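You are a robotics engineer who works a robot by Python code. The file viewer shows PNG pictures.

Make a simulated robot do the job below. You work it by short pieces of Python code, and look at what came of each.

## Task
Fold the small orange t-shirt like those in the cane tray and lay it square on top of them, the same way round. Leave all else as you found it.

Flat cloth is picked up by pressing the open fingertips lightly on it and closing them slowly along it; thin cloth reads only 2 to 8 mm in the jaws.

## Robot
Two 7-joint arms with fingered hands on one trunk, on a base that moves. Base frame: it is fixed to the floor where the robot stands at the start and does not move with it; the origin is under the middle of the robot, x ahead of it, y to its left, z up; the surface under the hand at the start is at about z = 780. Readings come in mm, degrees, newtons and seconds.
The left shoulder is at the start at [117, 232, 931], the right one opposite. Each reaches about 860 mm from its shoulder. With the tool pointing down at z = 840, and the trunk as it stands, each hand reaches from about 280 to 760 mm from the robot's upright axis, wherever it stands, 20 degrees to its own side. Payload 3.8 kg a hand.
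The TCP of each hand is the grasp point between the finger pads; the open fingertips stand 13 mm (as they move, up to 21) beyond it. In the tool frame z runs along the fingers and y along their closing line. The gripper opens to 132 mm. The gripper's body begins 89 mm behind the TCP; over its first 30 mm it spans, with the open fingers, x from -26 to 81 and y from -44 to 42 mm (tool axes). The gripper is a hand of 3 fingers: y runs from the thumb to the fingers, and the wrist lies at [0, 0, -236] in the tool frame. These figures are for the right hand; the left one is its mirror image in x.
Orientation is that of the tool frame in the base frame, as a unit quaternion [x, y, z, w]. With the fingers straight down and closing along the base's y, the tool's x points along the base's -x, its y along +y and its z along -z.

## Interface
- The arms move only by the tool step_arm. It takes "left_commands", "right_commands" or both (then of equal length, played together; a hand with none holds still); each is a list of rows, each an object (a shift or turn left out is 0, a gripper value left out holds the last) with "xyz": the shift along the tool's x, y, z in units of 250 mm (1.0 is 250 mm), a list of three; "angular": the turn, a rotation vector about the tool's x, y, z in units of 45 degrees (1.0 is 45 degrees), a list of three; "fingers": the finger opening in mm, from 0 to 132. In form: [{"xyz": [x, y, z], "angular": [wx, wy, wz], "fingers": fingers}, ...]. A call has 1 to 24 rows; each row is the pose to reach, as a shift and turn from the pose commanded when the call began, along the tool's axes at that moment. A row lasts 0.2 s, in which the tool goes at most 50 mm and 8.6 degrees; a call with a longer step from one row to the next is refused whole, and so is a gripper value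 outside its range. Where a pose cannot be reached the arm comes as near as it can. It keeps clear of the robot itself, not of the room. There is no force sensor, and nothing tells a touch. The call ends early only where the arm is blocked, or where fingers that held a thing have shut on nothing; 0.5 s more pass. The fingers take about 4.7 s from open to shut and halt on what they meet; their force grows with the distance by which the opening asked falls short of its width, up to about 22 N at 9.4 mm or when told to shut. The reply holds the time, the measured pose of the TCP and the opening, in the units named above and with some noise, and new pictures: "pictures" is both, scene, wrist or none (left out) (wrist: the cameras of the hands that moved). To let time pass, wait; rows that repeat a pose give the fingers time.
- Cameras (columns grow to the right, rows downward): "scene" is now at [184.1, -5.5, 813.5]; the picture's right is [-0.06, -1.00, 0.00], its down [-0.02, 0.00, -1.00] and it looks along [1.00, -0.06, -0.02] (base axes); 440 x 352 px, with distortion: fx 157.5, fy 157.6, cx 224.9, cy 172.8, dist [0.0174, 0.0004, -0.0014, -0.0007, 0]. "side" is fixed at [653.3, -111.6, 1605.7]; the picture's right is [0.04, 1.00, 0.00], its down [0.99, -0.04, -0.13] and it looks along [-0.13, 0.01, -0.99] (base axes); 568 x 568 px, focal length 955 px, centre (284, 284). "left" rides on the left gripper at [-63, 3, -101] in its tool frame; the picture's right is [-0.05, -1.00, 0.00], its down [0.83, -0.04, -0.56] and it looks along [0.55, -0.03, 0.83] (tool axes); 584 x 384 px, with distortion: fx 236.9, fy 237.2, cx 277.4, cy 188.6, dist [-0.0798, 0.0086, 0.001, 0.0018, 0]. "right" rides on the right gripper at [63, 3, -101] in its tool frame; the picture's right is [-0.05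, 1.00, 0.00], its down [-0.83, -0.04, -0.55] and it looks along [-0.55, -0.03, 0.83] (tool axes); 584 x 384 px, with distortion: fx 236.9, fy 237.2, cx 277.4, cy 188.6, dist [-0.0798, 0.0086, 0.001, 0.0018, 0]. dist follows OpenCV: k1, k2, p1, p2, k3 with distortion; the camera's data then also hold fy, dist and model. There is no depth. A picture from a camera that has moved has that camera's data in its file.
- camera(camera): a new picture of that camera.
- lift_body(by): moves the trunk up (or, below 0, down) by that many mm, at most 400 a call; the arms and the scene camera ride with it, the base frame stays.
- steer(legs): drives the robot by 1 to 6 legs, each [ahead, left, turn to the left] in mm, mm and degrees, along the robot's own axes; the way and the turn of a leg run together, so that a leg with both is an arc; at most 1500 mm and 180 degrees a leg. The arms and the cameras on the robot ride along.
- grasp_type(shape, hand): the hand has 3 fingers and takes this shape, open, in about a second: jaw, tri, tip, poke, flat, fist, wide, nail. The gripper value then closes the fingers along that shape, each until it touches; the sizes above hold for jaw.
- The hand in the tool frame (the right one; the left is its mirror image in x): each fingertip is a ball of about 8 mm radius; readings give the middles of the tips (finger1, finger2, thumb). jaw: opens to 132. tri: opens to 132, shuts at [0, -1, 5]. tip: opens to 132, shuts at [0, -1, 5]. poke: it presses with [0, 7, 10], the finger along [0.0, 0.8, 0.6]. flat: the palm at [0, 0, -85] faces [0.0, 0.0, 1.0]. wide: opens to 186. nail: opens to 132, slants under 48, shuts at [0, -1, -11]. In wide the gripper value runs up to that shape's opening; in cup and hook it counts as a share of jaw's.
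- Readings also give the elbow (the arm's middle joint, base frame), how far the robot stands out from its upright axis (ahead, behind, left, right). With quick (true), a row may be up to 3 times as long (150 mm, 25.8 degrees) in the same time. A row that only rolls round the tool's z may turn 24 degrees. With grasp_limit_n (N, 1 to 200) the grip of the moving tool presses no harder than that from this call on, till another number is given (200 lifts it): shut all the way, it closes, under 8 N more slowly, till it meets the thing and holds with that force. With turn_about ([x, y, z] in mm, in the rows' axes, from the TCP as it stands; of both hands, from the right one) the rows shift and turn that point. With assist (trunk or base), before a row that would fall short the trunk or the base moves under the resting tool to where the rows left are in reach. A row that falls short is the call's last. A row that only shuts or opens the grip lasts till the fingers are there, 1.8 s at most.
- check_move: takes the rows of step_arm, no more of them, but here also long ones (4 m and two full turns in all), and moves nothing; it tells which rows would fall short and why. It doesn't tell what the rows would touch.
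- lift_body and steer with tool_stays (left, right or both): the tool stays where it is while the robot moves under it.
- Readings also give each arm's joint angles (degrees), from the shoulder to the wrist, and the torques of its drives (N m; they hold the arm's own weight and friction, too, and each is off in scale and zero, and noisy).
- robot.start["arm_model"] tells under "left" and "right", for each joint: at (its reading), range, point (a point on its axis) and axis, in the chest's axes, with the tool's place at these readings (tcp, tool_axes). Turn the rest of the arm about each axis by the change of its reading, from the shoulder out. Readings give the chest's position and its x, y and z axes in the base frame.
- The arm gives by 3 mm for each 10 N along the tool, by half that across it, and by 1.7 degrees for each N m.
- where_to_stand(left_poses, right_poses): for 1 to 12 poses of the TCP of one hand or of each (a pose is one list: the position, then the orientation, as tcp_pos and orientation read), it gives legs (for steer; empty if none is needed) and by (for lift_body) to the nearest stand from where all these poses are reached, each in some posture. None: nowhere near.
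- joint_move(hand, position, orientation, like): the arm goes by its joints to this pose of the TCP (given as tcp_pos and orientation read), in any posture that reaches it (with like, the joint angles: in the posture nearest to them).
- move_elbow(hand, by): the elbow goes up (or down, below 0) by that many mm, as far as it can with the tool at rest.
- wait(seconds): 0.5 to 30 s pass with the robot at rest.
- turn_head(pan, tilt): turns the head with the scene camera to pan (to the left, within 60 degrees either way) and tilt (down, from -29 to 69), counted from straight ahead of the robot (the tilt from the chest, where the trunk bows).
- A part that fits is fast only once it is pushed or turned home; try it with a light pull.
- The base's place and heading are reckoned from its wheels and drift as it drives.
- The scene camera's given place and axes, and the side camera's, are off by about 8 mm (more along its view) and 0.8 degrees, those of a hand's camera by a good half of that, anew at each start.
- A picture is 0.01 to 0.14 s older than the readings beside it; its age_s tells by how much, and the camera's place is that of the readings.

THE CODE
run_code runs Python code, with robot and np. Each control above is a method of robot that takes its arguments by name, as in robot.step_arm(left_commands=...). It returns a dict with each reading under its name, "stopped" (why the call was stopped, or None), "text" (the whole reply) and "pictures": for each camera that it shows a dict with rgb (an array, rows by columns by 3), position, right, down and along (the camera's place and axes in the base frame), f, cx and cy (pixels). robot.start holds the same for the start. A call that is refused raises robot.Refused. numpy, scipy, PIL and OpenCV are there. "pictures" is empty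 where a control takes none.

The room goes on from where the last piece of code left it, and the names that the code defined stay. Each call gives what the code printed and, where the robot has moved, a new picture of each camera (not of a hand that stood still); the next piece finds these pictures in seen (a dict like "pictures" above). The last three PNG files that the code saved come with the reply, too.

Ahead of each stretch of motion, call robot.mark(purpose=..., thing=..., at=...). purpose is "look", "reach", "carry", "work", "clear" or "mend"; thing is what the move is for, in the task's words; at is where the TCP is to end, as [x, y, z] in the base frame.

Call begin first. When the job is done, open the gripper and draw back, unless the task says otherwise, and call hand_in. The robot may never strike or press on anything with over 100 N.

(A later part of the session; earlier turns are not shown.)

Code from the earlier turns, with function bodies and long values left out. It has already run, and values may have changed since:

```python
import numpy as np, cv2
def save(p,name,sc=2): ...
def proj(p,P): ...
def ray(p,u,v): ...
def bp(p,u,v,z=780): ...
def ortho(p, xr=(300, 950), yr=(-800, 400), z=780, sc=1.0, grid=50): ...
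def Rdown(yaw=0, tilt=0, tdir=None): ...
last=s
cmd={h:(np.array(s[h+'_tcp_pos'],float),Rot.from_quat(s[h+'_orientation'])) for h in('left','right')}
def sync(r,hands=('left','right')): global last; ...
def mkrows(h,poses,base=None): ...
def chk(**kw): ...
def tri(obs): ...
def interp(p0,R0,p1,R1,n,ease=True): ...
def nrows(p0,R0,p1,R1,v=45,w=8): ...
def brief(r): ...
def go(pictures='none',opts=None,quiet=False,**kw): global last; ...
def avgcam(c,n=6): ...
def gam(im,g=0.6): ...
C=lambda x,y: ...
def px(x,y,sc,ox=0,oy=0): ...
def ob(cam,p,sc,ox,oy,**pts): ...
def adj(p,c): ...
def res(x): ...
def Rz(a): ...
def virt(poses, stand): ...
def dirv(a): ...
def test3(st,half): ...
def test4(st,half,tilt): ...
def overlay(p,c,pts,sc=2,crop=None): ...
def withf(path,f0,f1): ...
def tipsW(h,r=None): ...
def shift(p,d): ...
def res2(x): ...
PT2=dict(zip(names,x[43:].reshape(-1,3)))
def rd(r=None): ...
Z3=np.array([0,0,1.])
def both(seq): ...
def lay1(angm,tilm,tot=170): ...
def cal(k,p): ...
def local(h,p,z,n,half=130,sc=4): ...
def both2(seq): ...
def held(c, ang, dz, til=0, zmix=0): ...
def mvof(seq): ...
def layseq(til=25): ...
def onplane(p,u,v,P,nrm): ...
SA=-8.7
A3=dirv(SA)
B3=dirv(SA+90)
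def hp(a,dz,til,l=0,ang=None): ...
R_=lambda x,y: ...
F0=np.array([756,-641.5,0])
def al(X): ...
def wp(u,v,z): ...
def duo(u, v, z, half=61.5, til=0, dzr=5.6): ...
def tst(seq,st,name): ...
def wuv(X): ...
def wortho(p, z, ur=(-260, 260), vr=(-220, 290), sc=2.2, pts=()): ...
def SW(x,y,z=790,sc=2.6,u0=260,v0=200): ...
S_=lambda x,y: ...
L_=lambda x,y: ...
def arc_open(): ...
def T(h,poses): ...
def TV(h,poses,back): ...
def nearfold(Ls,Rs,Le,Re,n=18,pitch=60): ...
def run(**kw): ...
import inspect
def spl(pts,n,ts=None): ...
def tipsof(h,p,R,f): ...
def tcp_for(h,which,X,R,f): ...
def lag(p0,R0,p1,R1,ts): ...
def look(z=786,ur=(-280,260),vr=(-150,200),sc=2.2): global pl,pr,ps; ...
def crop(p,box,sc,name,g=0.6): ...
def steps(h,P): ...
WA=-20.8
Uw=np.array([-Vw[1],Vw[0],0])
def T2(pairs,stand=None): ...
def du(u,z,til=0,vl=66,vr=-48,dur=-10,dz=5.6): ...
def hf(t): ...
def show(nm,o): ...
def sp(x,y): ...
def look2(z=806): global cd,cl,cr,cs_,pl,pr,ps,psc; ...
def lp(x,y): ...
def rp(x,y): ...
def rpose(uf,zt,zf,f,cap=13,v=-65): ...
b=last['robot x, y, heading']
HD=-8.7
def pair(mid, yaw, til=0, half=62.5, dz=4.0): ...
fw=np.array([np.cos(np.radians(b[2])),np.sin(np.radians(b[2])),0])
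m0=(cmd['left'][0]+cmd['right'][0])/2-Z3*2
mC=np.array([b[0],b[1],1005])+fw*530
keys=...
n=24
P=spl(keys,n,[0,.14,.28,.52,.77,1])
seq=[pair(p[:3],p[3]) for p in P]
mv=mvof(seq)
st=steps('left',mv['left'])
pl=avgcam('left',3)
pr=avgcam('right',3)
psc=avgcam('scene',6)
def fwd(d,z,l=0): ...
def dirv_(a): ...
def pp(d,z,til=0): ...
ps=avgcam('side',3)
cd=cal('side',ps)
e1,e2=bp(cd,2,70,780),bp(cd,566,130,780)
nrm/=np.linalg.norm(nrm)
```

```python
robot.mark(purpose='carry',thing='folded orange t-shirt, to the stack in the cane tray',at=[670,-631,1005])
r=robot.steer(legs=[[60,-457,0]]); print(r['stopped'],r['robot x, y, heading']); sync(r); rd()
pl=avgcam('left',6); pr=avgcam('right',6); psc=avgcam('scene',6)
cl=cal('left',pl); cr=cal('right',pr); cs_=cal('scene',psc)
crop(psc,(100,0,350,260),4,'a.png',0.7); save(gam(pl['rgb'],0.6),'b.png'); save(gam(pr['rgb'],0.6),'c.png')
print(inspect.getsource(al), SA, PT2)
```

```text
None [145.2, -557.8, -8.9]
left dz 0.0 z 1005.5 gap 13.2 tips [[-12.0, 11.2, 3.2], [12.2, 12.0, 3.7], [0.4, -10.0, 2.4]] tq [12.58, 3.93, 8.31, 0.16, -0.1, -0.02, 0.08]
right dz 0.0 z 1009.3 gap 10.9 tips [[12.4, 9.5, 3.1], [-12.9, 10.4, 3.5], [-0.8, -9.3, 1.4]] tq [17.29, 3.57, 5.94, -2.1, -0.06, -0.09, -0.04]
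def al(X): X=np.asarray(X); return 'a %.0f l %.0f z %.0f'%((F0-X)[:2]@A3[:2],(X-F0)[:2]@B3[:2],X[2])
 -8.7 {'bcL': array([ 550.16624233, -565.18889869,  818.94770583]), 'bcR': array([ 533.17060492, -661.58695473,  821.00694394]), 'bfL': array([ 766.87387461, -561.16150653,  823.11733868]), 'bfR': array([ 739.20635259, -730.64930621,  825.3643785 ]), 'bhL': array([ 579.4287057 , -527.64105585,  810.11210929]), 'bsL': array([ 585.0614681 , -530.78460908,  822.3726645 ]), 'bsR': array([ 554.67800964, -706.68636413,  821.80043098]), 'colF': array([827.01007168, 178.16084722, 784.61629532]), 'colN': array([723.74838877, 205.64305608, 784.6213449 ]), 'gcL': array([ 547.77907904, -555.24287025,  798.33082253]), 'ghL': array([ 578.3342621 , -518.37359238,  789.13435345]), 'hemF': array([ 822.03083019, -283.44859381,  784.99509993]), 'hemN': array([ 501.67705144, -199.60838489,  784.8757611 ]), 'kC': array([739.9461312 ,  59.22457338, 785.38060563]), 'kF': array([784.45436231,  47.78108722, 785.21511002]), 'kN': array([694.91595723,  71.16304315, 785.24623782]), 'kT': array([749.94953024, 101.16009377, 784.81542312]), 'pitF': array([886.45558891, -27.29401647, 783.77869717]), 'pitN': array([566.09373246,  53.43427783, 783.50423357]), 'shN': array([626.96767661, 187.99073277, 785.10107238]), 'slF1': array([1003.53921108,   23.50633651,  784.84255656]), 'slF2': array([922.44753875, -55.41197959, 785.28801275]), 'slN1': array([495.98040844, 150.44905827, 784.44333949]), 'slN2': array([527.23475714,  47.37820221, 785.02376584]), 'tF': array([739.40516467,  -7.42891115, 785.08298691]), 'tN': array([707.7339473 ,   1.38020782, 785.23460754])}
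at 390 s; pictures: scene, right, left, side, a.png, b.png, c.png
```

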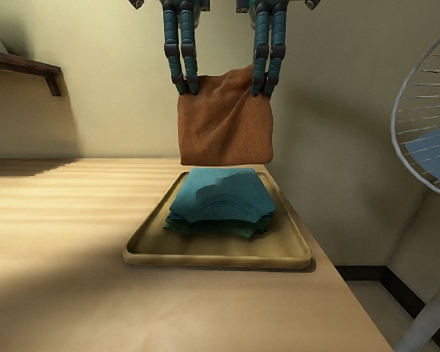

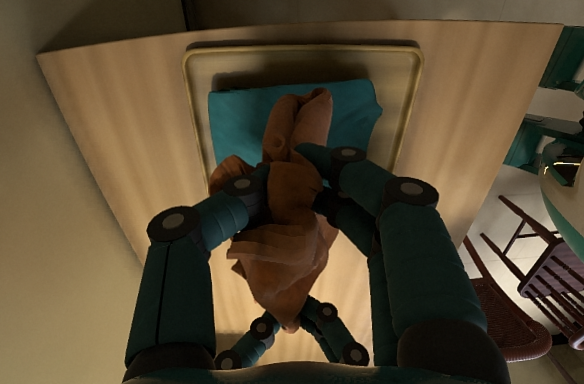

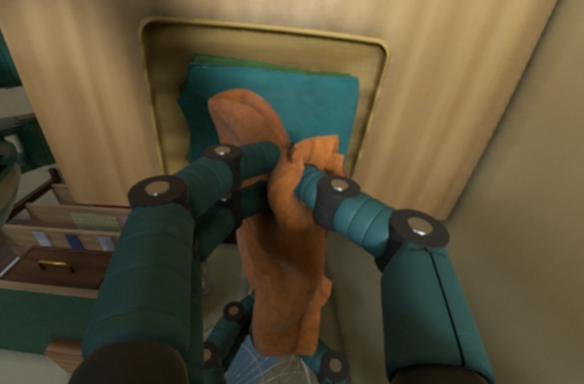

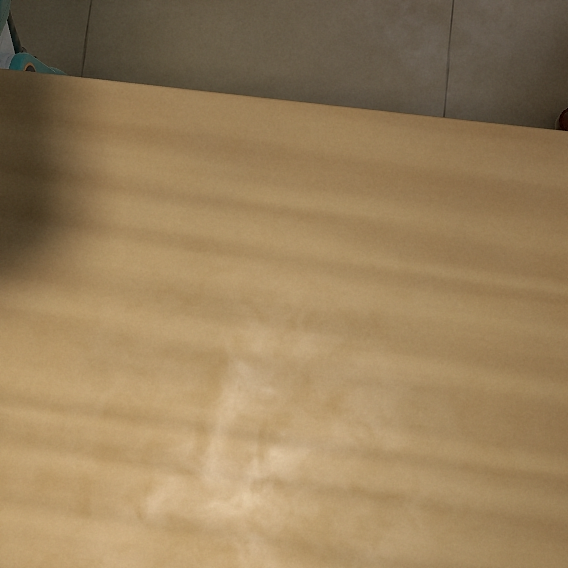

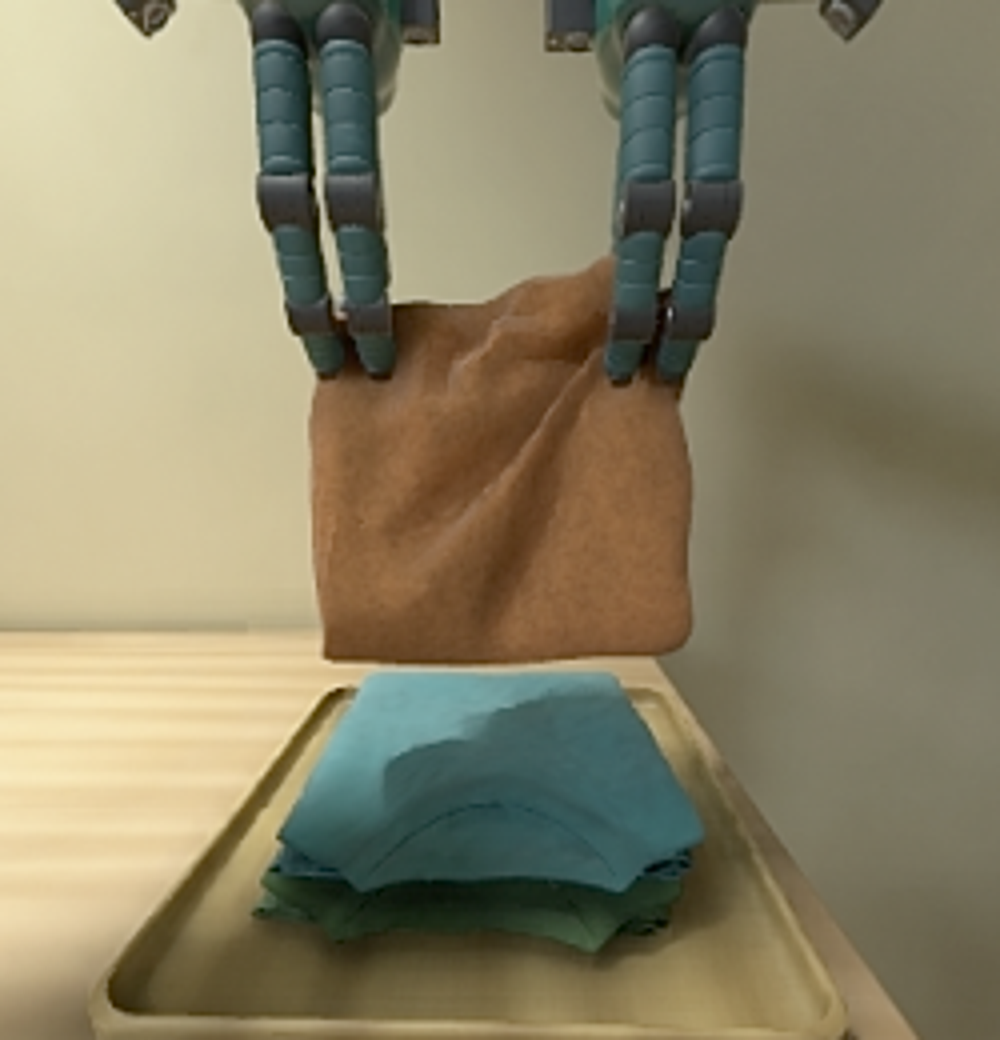

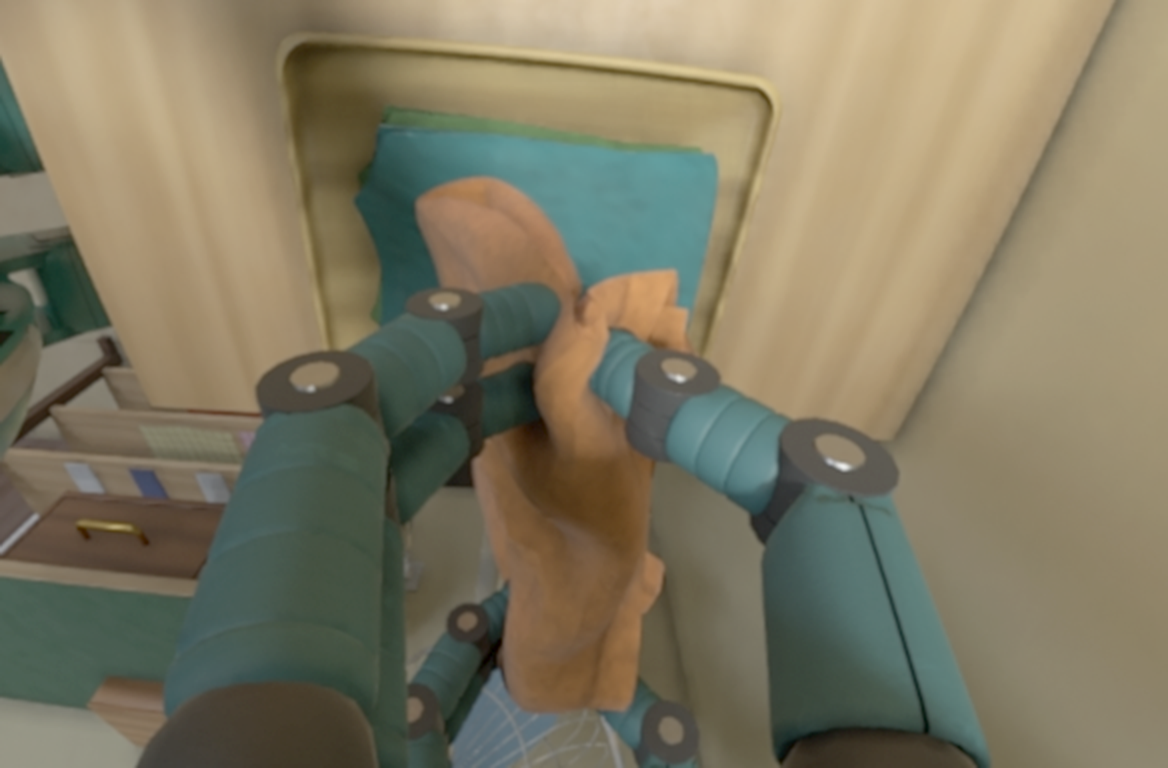

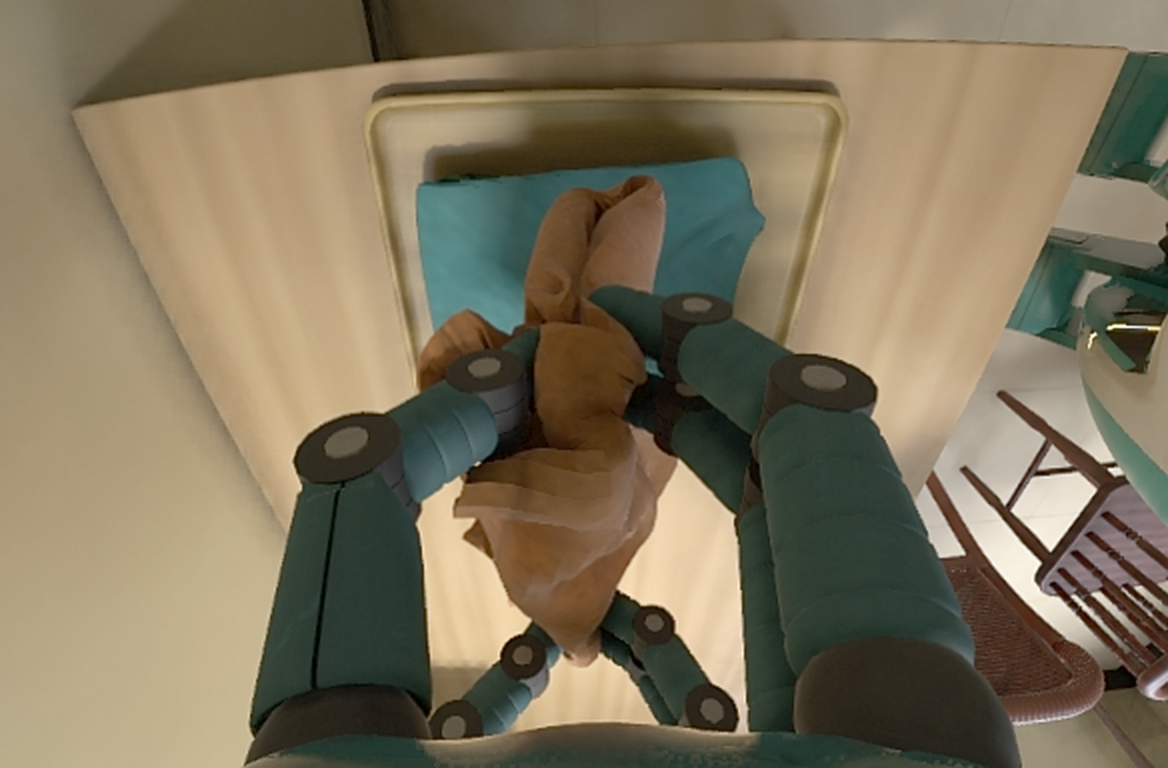

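```python
def sp(x,y): return 100+x/4,y/4
O=dict(bfL=[(cl,715/2,156/2),(cs_,*sp(366,674))],bfR=[(cr,417/2,185/2),(cs_,*sp(614,674))],
 bsL=[(cl,380/2,126/2),(cs_,*sp(278,838))],bsR=[(cr,738/2,159/2),(cs_,*sp(705,836))],
 bcL=[(cl,356/2,202/2),(cs_,*sp(358,891))],bcR=[(cr,765/2,220/2),(cs_,*sp(622,892))],
 oL=[(cl,420/2,203/2),(cs_,*sp(325,657))],oR=[(cr,645/2,178/2),(cs_,*sp(688,645))],
 gsL=[(cl,388/2,108/2),(cs_,*sp(262,882))])
PT3={}
for k,o in O.items():
    X,e=tri(o); PT3[k]=X; print(k,X,al(X),e)
print('hands',al(cmd['left'][0]),al(cmd['right'][0]),F0,A3,B3)
for k,(p,x,y,z) in dict(bfL=(cl,715,156,822),bfR=(cr,417,185,822),bsL=(cl,380,126,822),bsR=(cr,738,159,822),bcL=(cl,356,202,820),bcR=(cr,765,220,820)).items(): print(k,al(bp(p,x/2,y/2,z)))
```

```text
bfL [ 764. -557.  823.] a 5 l 85 z 823 [[0.1, 0.4], [-0.2, 0.1]]
bfR [ 743. -724.  822.] a 0 l -84 z 822 [[0.5, -3.2], [-1.3, -0.4]]
bsL [ 580. -526.  821.] a 191 l 88 z 821 [[1.5, 3.1], [-2.2, 0.4]]
bsR [ 555. -701.  821.] a 190 l -89 z 821 [[1.6, -3.2], [-2.3, -0.5]]
bcL [ 550. -563.  814.] a 216 l 46 z 814 [[0.0, 0.1], [-0.1, 0.0]]
bcR [ 536. -660.  814.] a 215 l -52 z 814 [[1.3, -2.9], [-2.4, -0.8]]
oL [ 612. -553.  888.] a 156 l 66 z 888 [[-0.3, -0.7], [0.4, -0.1]]
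oR [ 617. -714.  884.] a 126 l -93 z 884 [[1.5, -4.3], [-2.1, -0.5]]
gsL [ 579. -518.  799.] a 194 l 95 z 799 [[1.2, 2.5], [-1.8, 0.4]]
hands a 89 l 57 z 1006 a 90 l -69 z 1009 [ 756.  -641.5    0. ] [ 0.98849389 -0.15126082  0.        ] [0.15126082 0.98849389 0.        ]
bfL a 5 l 85 z 822
bfR a -1 l -80 z 822
bsL a 193 l 90 z 822
bsR a 189 l -86 z 822
bcL a 213 l 48 z 820
bcR a 211 l -49 z 820
at 390 s; pictures: none, as the robot has not moved
```

```python
def S(a,l,z): return F0-a*A3+l*B3+Z3*z
def sp2(a,z,til,l=0.,half=62.5): return pair(S(a,l,z),SA+90,til,half)
def goto2(tg,n):
    return dict(left=withf(interp(*cmd['left'],tg[0][0],tg[0][1],n),0,0),right=withf(interp(*cmd['right'],tg[1][0],tg[1][1],n),0,0))
print(T2([tuple(q[:2] for q in sp2(*x)) for x in [(18,985,38),(30,955,42),(80,915,46),(135,865,48),(120,865,0),(170,862,-12),(240,860,-12)]]))
robot.mark(purpose='carry',thing='folded orange t-shirt, onto the stack in the cane tray',at=S(138,62,865).round().tolist())
run(**goto2(sp2(18,985,38),9)); rd()
def look3():
    global pl,pr,psc,cl,cr,cs_
    pl=avgcam('left',5); pr=avgcam('right',5); psc=avgcam('scene',6)
    cl=cal('left',pl); cr=cal('right',pr); cs_=cal('scene',psc)
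    crop(psc,(100,20,350,280),4,'a.png',0.7); save(gam(pl['rgb'],0.6),'b.png'); save(gam(pr['rgb'],0.6),'c.png')
def sp(x,y): return 100+x/4,20+y/4
look3()
```

```text
(7, ['every row is in reach'])
left dz -0.6 z 984.4 gap 11.5 tips [[-11.8, 10.1, 2.6], [12.6, 11.0, 3.5], [-0.4, -10.2, 3.9]] tq [12.2, 3.71, 8.81, -0.43, -0.7, -0.02, -0.01]
right dz -0.5 z 988.5 gap 10.9 tips [[12.4, 9.5, 3.1], [-11.8, 10.5, 4.0], [0.1, -9.3, 2.5]] tq [16.12, 3.39, 6.37, -2.27, -0.5, 0.01, -0.07]
at 393 s; pictures: scene, right, left, side, a.png, b.png, c.png
```

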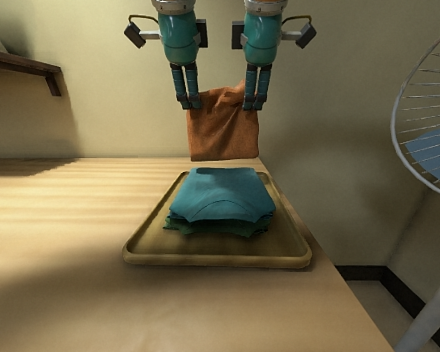

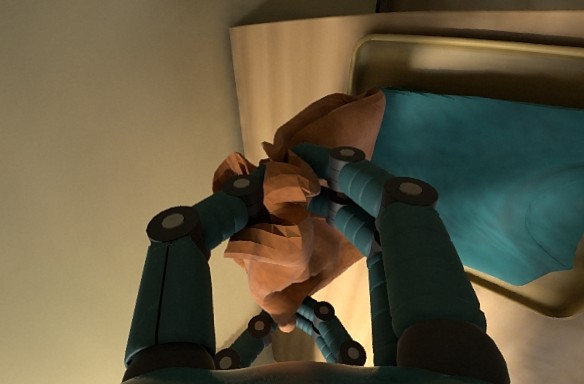

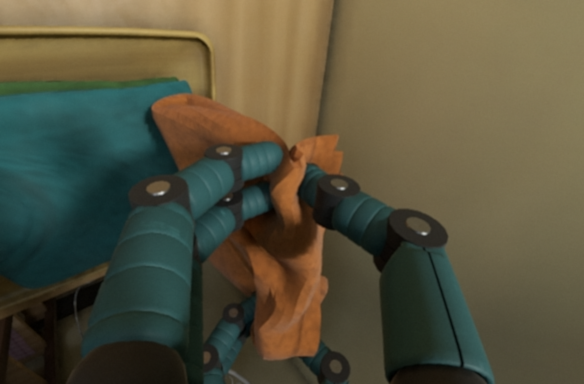

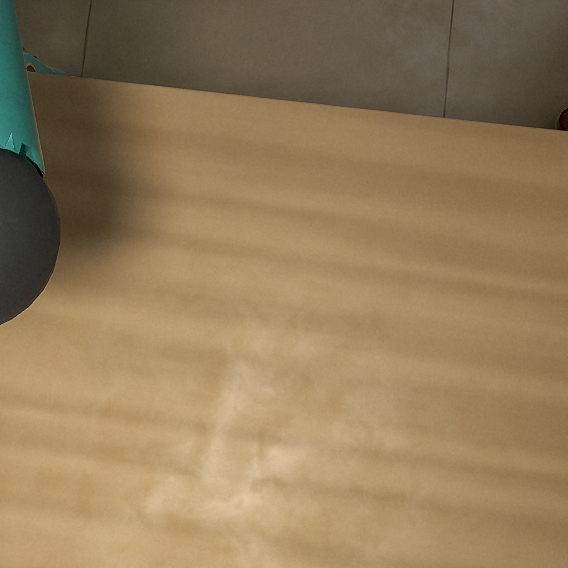

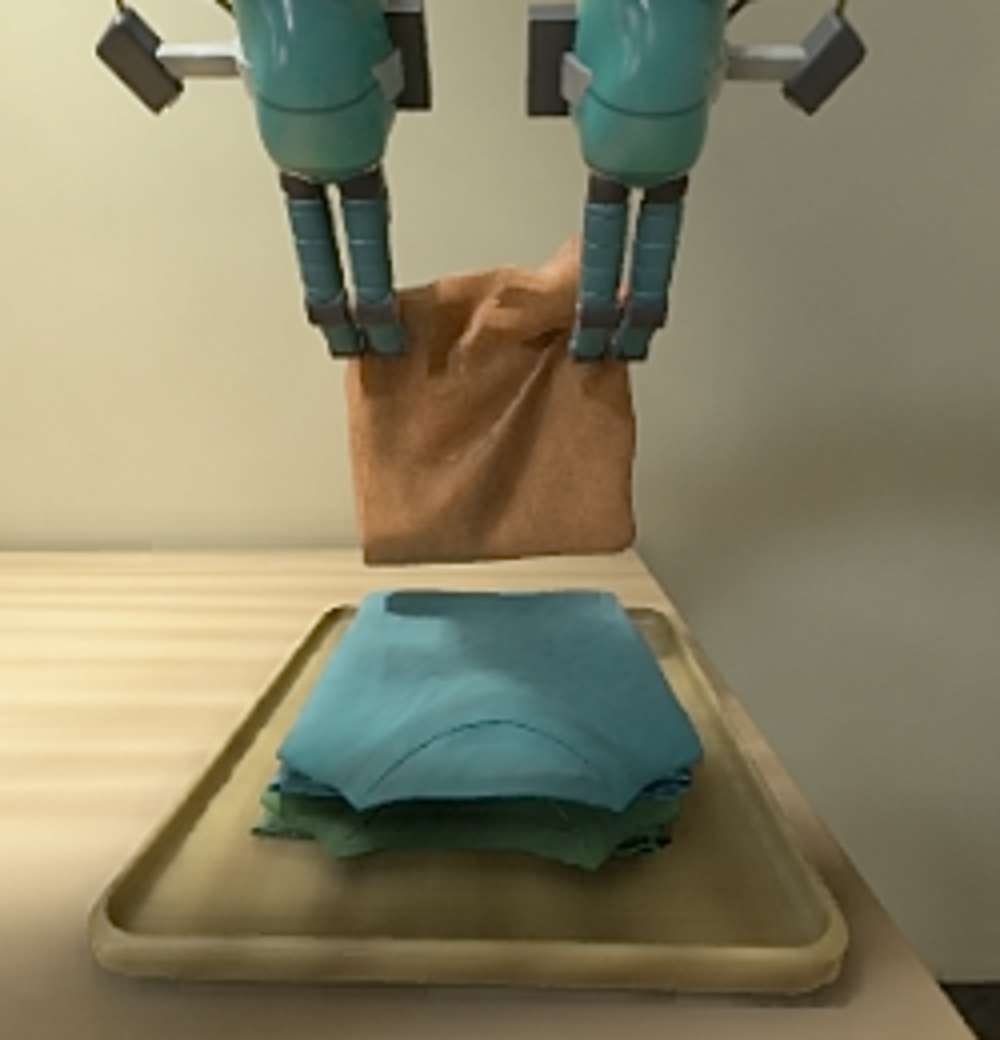

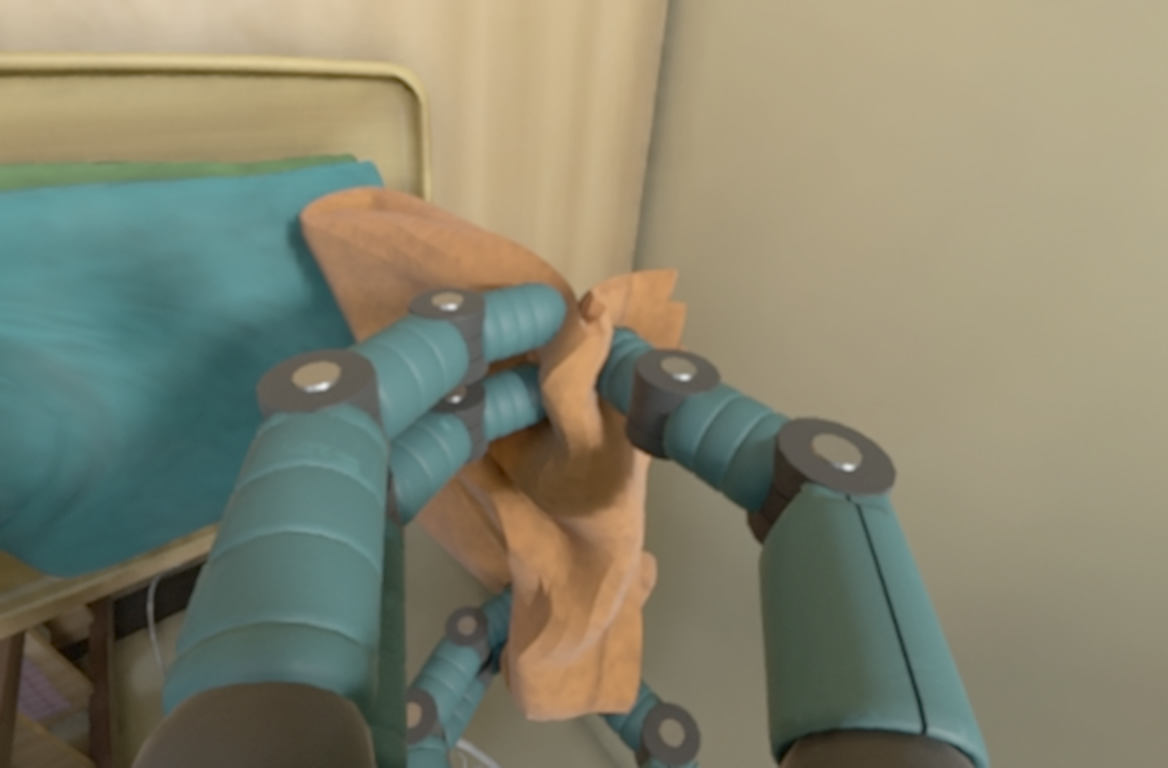

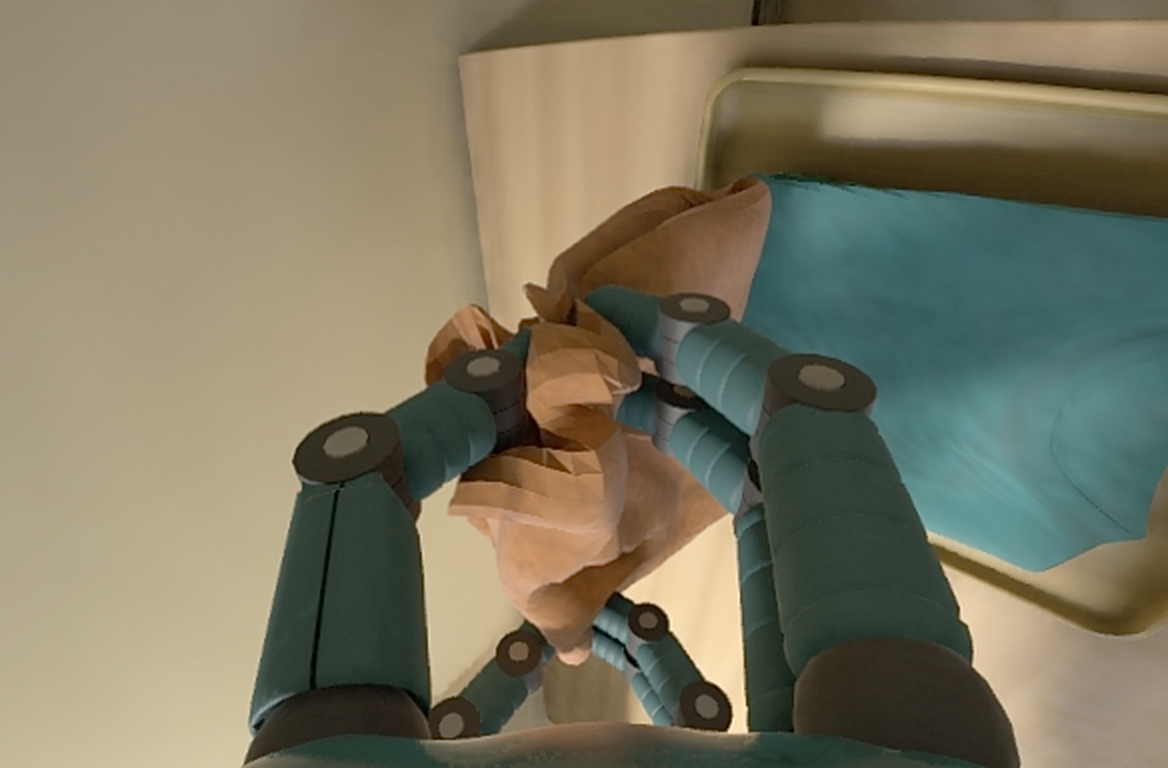

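```python
for k,o in dict(oL=[(cl,303/2,213/2),(cs_,*sp(365,561))],oR=[(cr,762/2,182/2),(cs_,*sp(631,546))],bfL=[(cl,374/2,164/2),(cs_,*sp(367,594))],bfR=[(cr,765/2,176/2),(cs_,*sp(614,594))]).items():
    X,e=tri(o); print(k,al(X),e)
print(al(cmd['left'][0]),al(cmd['right'][0]))
```

```text
oL a 50 l 74 z 860 [[1.1, 1.8], [-0.6, 0.2]]
oR a 21 l -89 z 861 [[2.0, -3.8], [-1.2, -0.4]]
bfL a 7 l 84 z 823 [[0.6, 1.1], [-0.4, 0.1]]
bfR a 11 l -83 z 824 [[1.1, -2.0], [-0.7, -0.3]]
a 18 l 62 z 985 a 18 l -63 z 989
at 393 s; pictures: none, as the robot has not moved
```

```python
P=spl([(18,985,38,0),(-22,972,40,2),(-34,953,42,3),(-10,943,43,3),(35,934,44,3)],13,[0,.27,.5,.75,1])
run(**mvof([sp2(*p) for p in P])); rd(); look3()
```

```text
left dz -0.1 z 933.9 gap 11.5 tips [[-11.8, 10.1, 2.6], [12.6, 11.0, 3.5], [-0.4, -10.2, 3.9]] tq [11.74, 3.58, 8.63, 0.03, -0.66, 0.02, -0.06]
right dz -0.2 z 937.8 gap 10.9 tips [[12.1, 9.7, 2.9], [-11.8, 10.5, 4.0], [0.1, -9.3, 2.5]] tq [15.66, 3.27, 6.11, -1.37, -0.54, -0.21, -0.02]
at 399 s; pictures: scene, right, left, side, a.png, b.png, c.png
```

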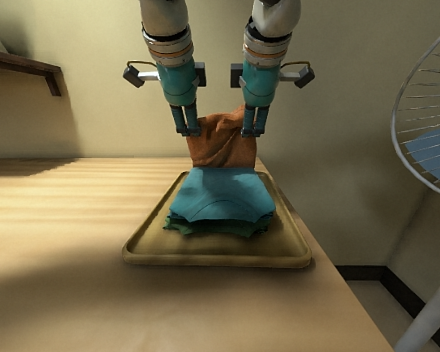

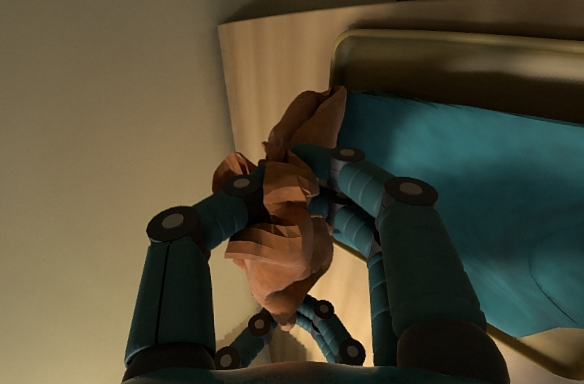

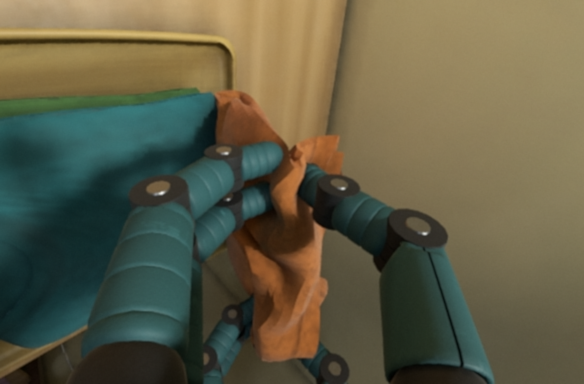

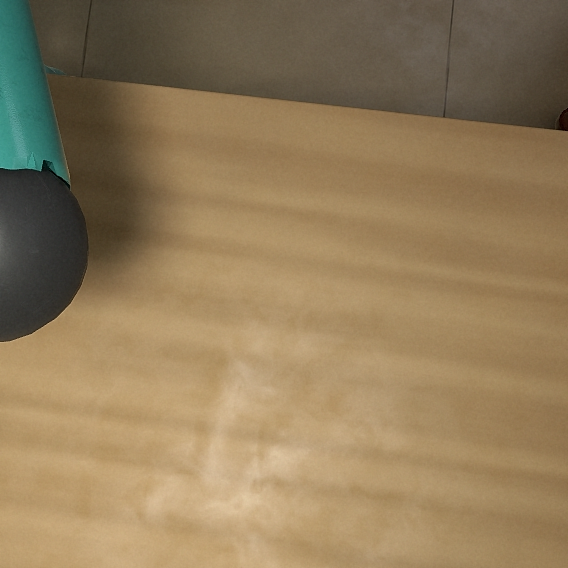

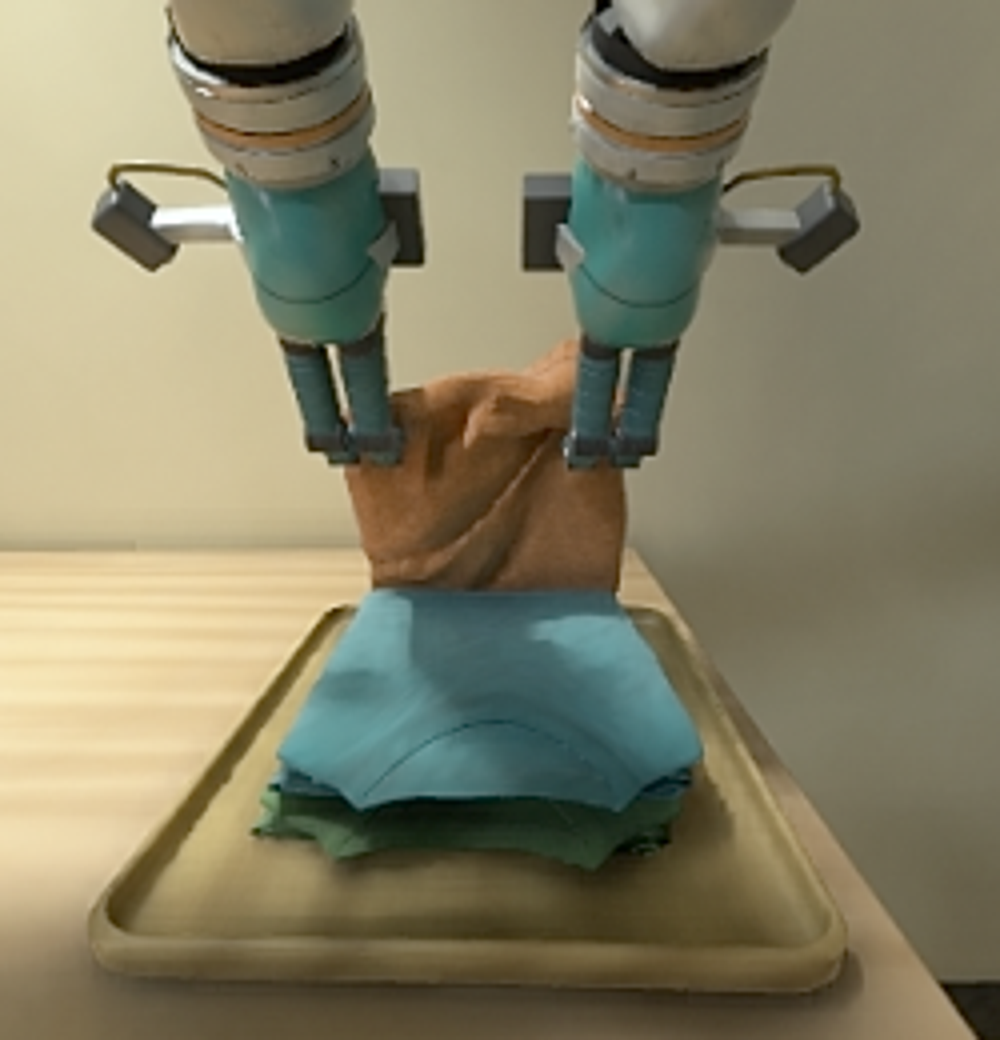

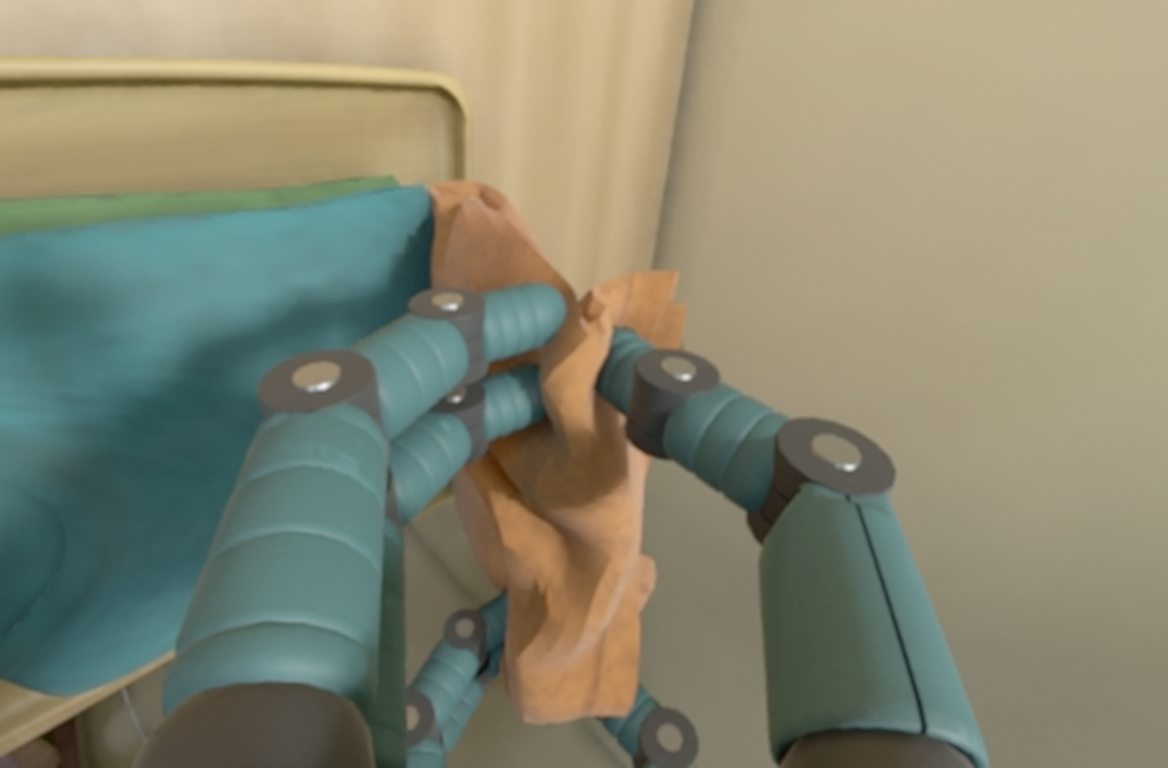

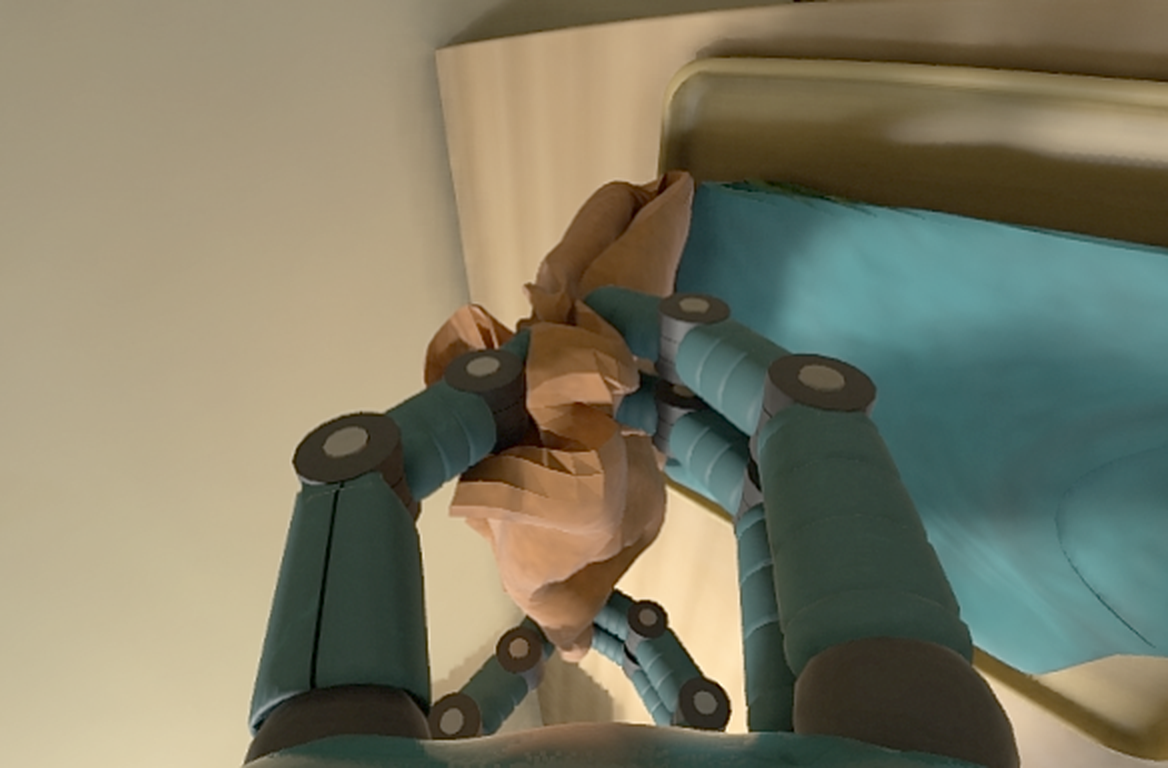

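```python
P=spl([(35,934,44,3),(72,917,45,3),(103,891,46,3),(122,868,46,3)],10)
run(**mvof([sp2(*p) for p in P])); rd(); look3()
```

```text
left dz -0.6 z 867.4 gap 11.5 tips [[-11.8, 10.1, 2.6], [12.6, 11.0, 3.5], [-0.4, -10.2, 3.9]] tq [10.7, 4.15, 7.35, 1.51, -0.61, 0.31, -0.08]
right dz -0.0 z 872.0 gap 10.9 tips [[12.1, 9.7, 2.9], [-11.8, 10.5, 4.0], [0.1, -9.3, 2.5]] tq [14.13, 3.06, 5.4, -0.13, -0.46, -0.31, -0.06]
at 405 s; pictures: scene, right, left, side, a.png, b.png, c.png
```

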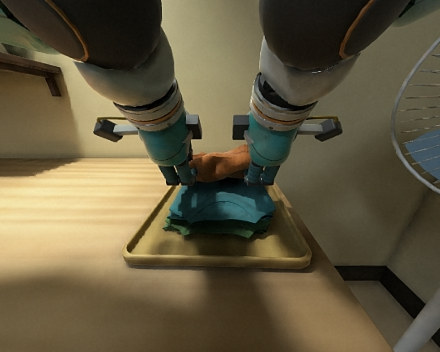

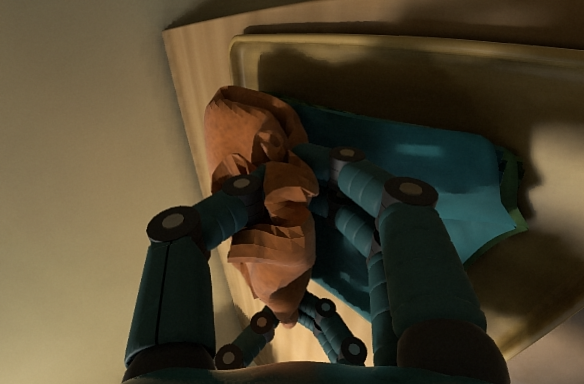

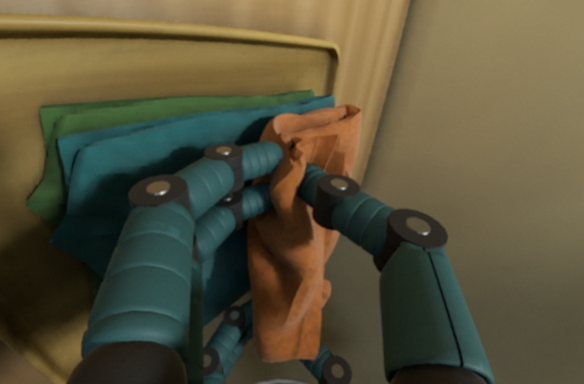

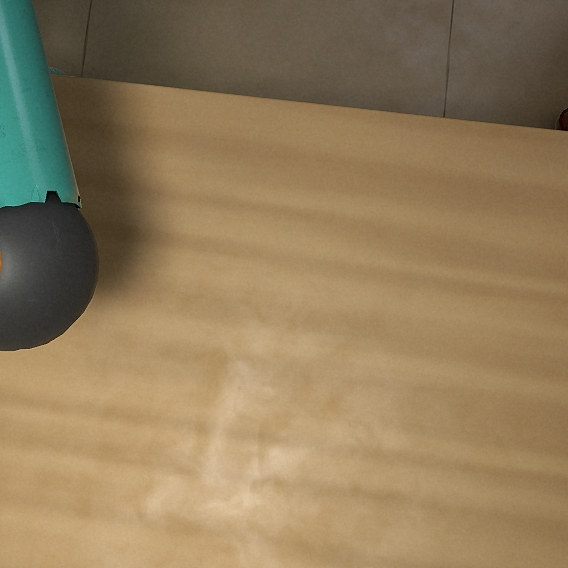

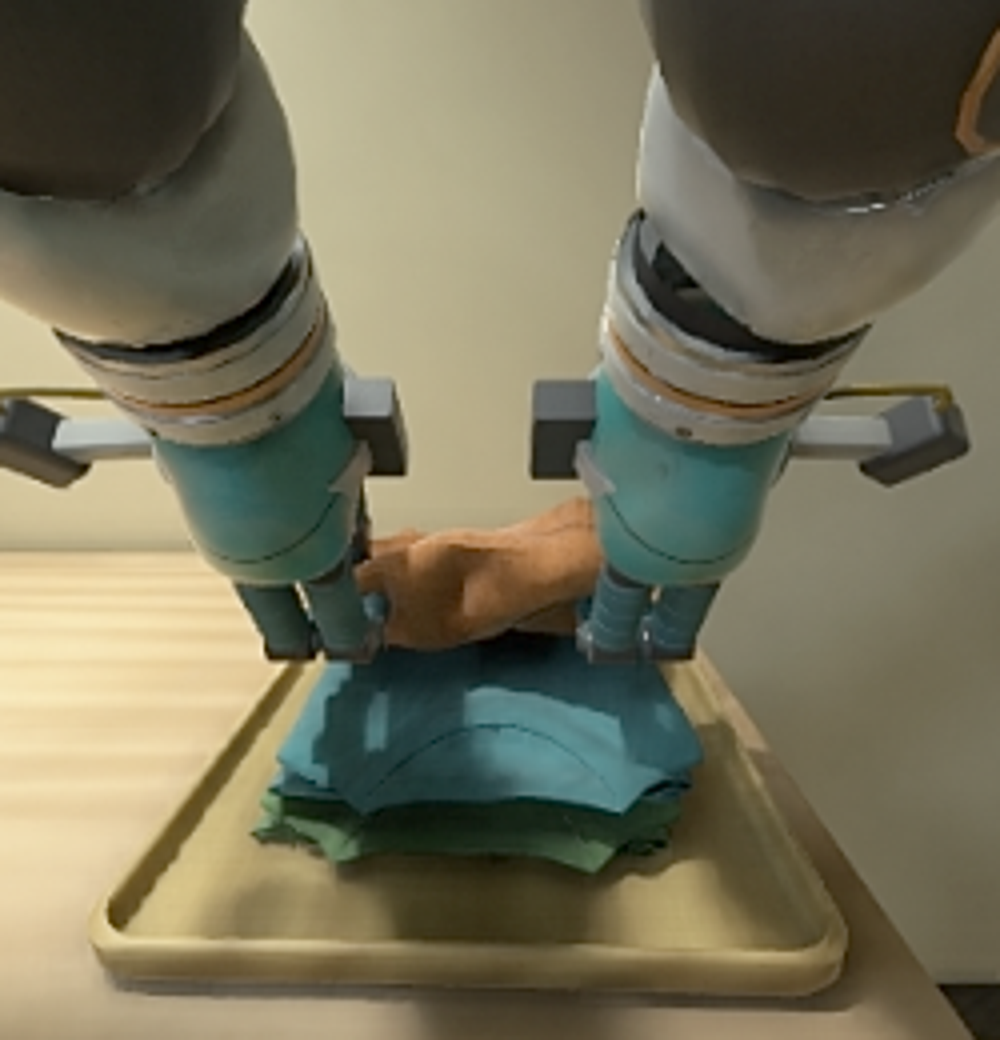

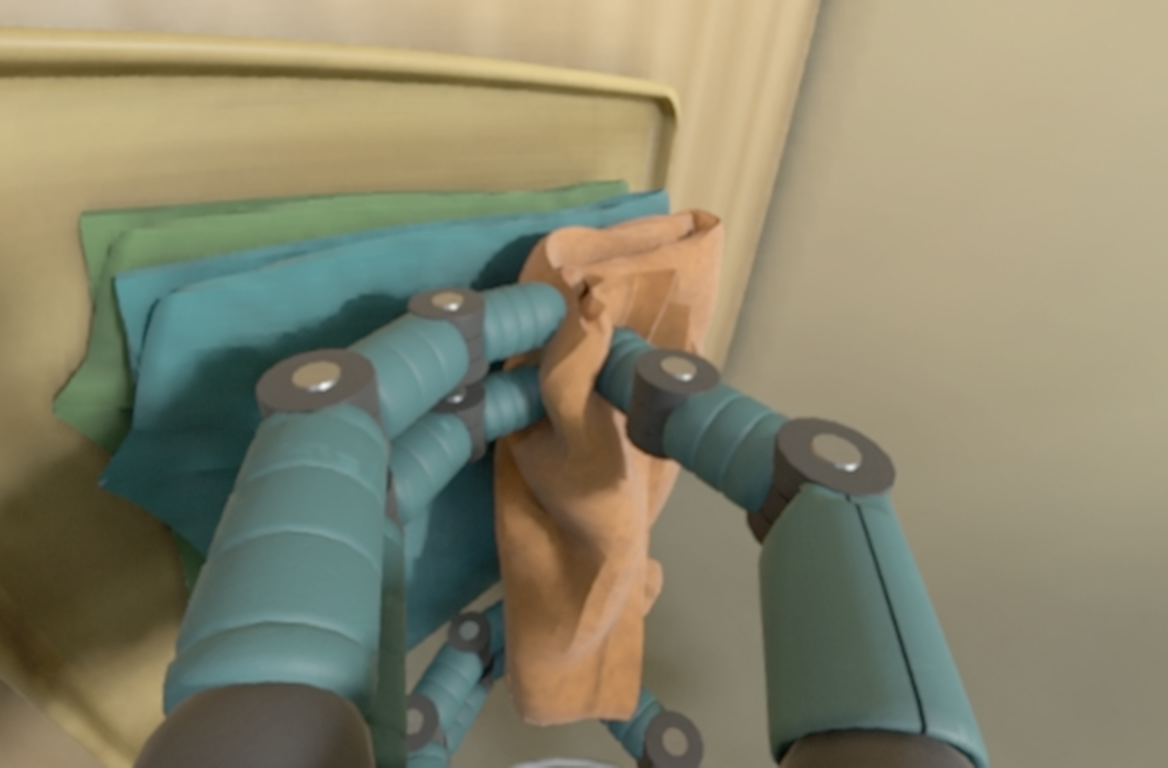

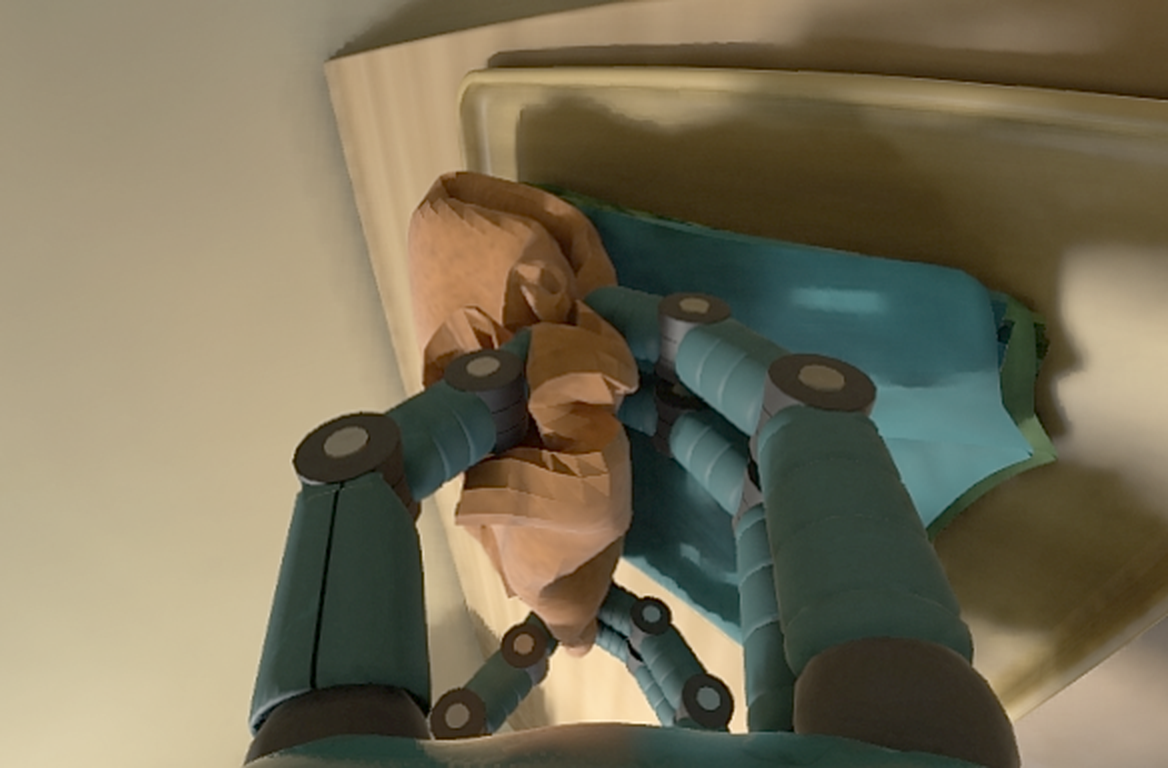

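```python
for z in (828,835,842,850):
    print(z,'L',al(bp(cl,708/2,212/2,z)),'| R',al(bp(cr,445/2,176/2,z)))
print('blue far left',al(bp(cl,668/2,193/2,823)))
crop(pl,(250,80,380,210),7,'a.png',0.6); crop(pr,(190,70,330,210),7,'b.png',0.6)
```

```text
828 L a -17 l 73 z 828 | R a -7 l -86 z 828
835 L a -2 l 77 z 835 | R a 6 l -89 z 835
842 L a 12 l 80 z 842 | R a 18 l -91 z 842
850 L a 29 l 84 z 850 | R a 32 l -94 z 850
blue far left a 15 l 85 z 823
at 405 s; pictures: a.png, b.png
```

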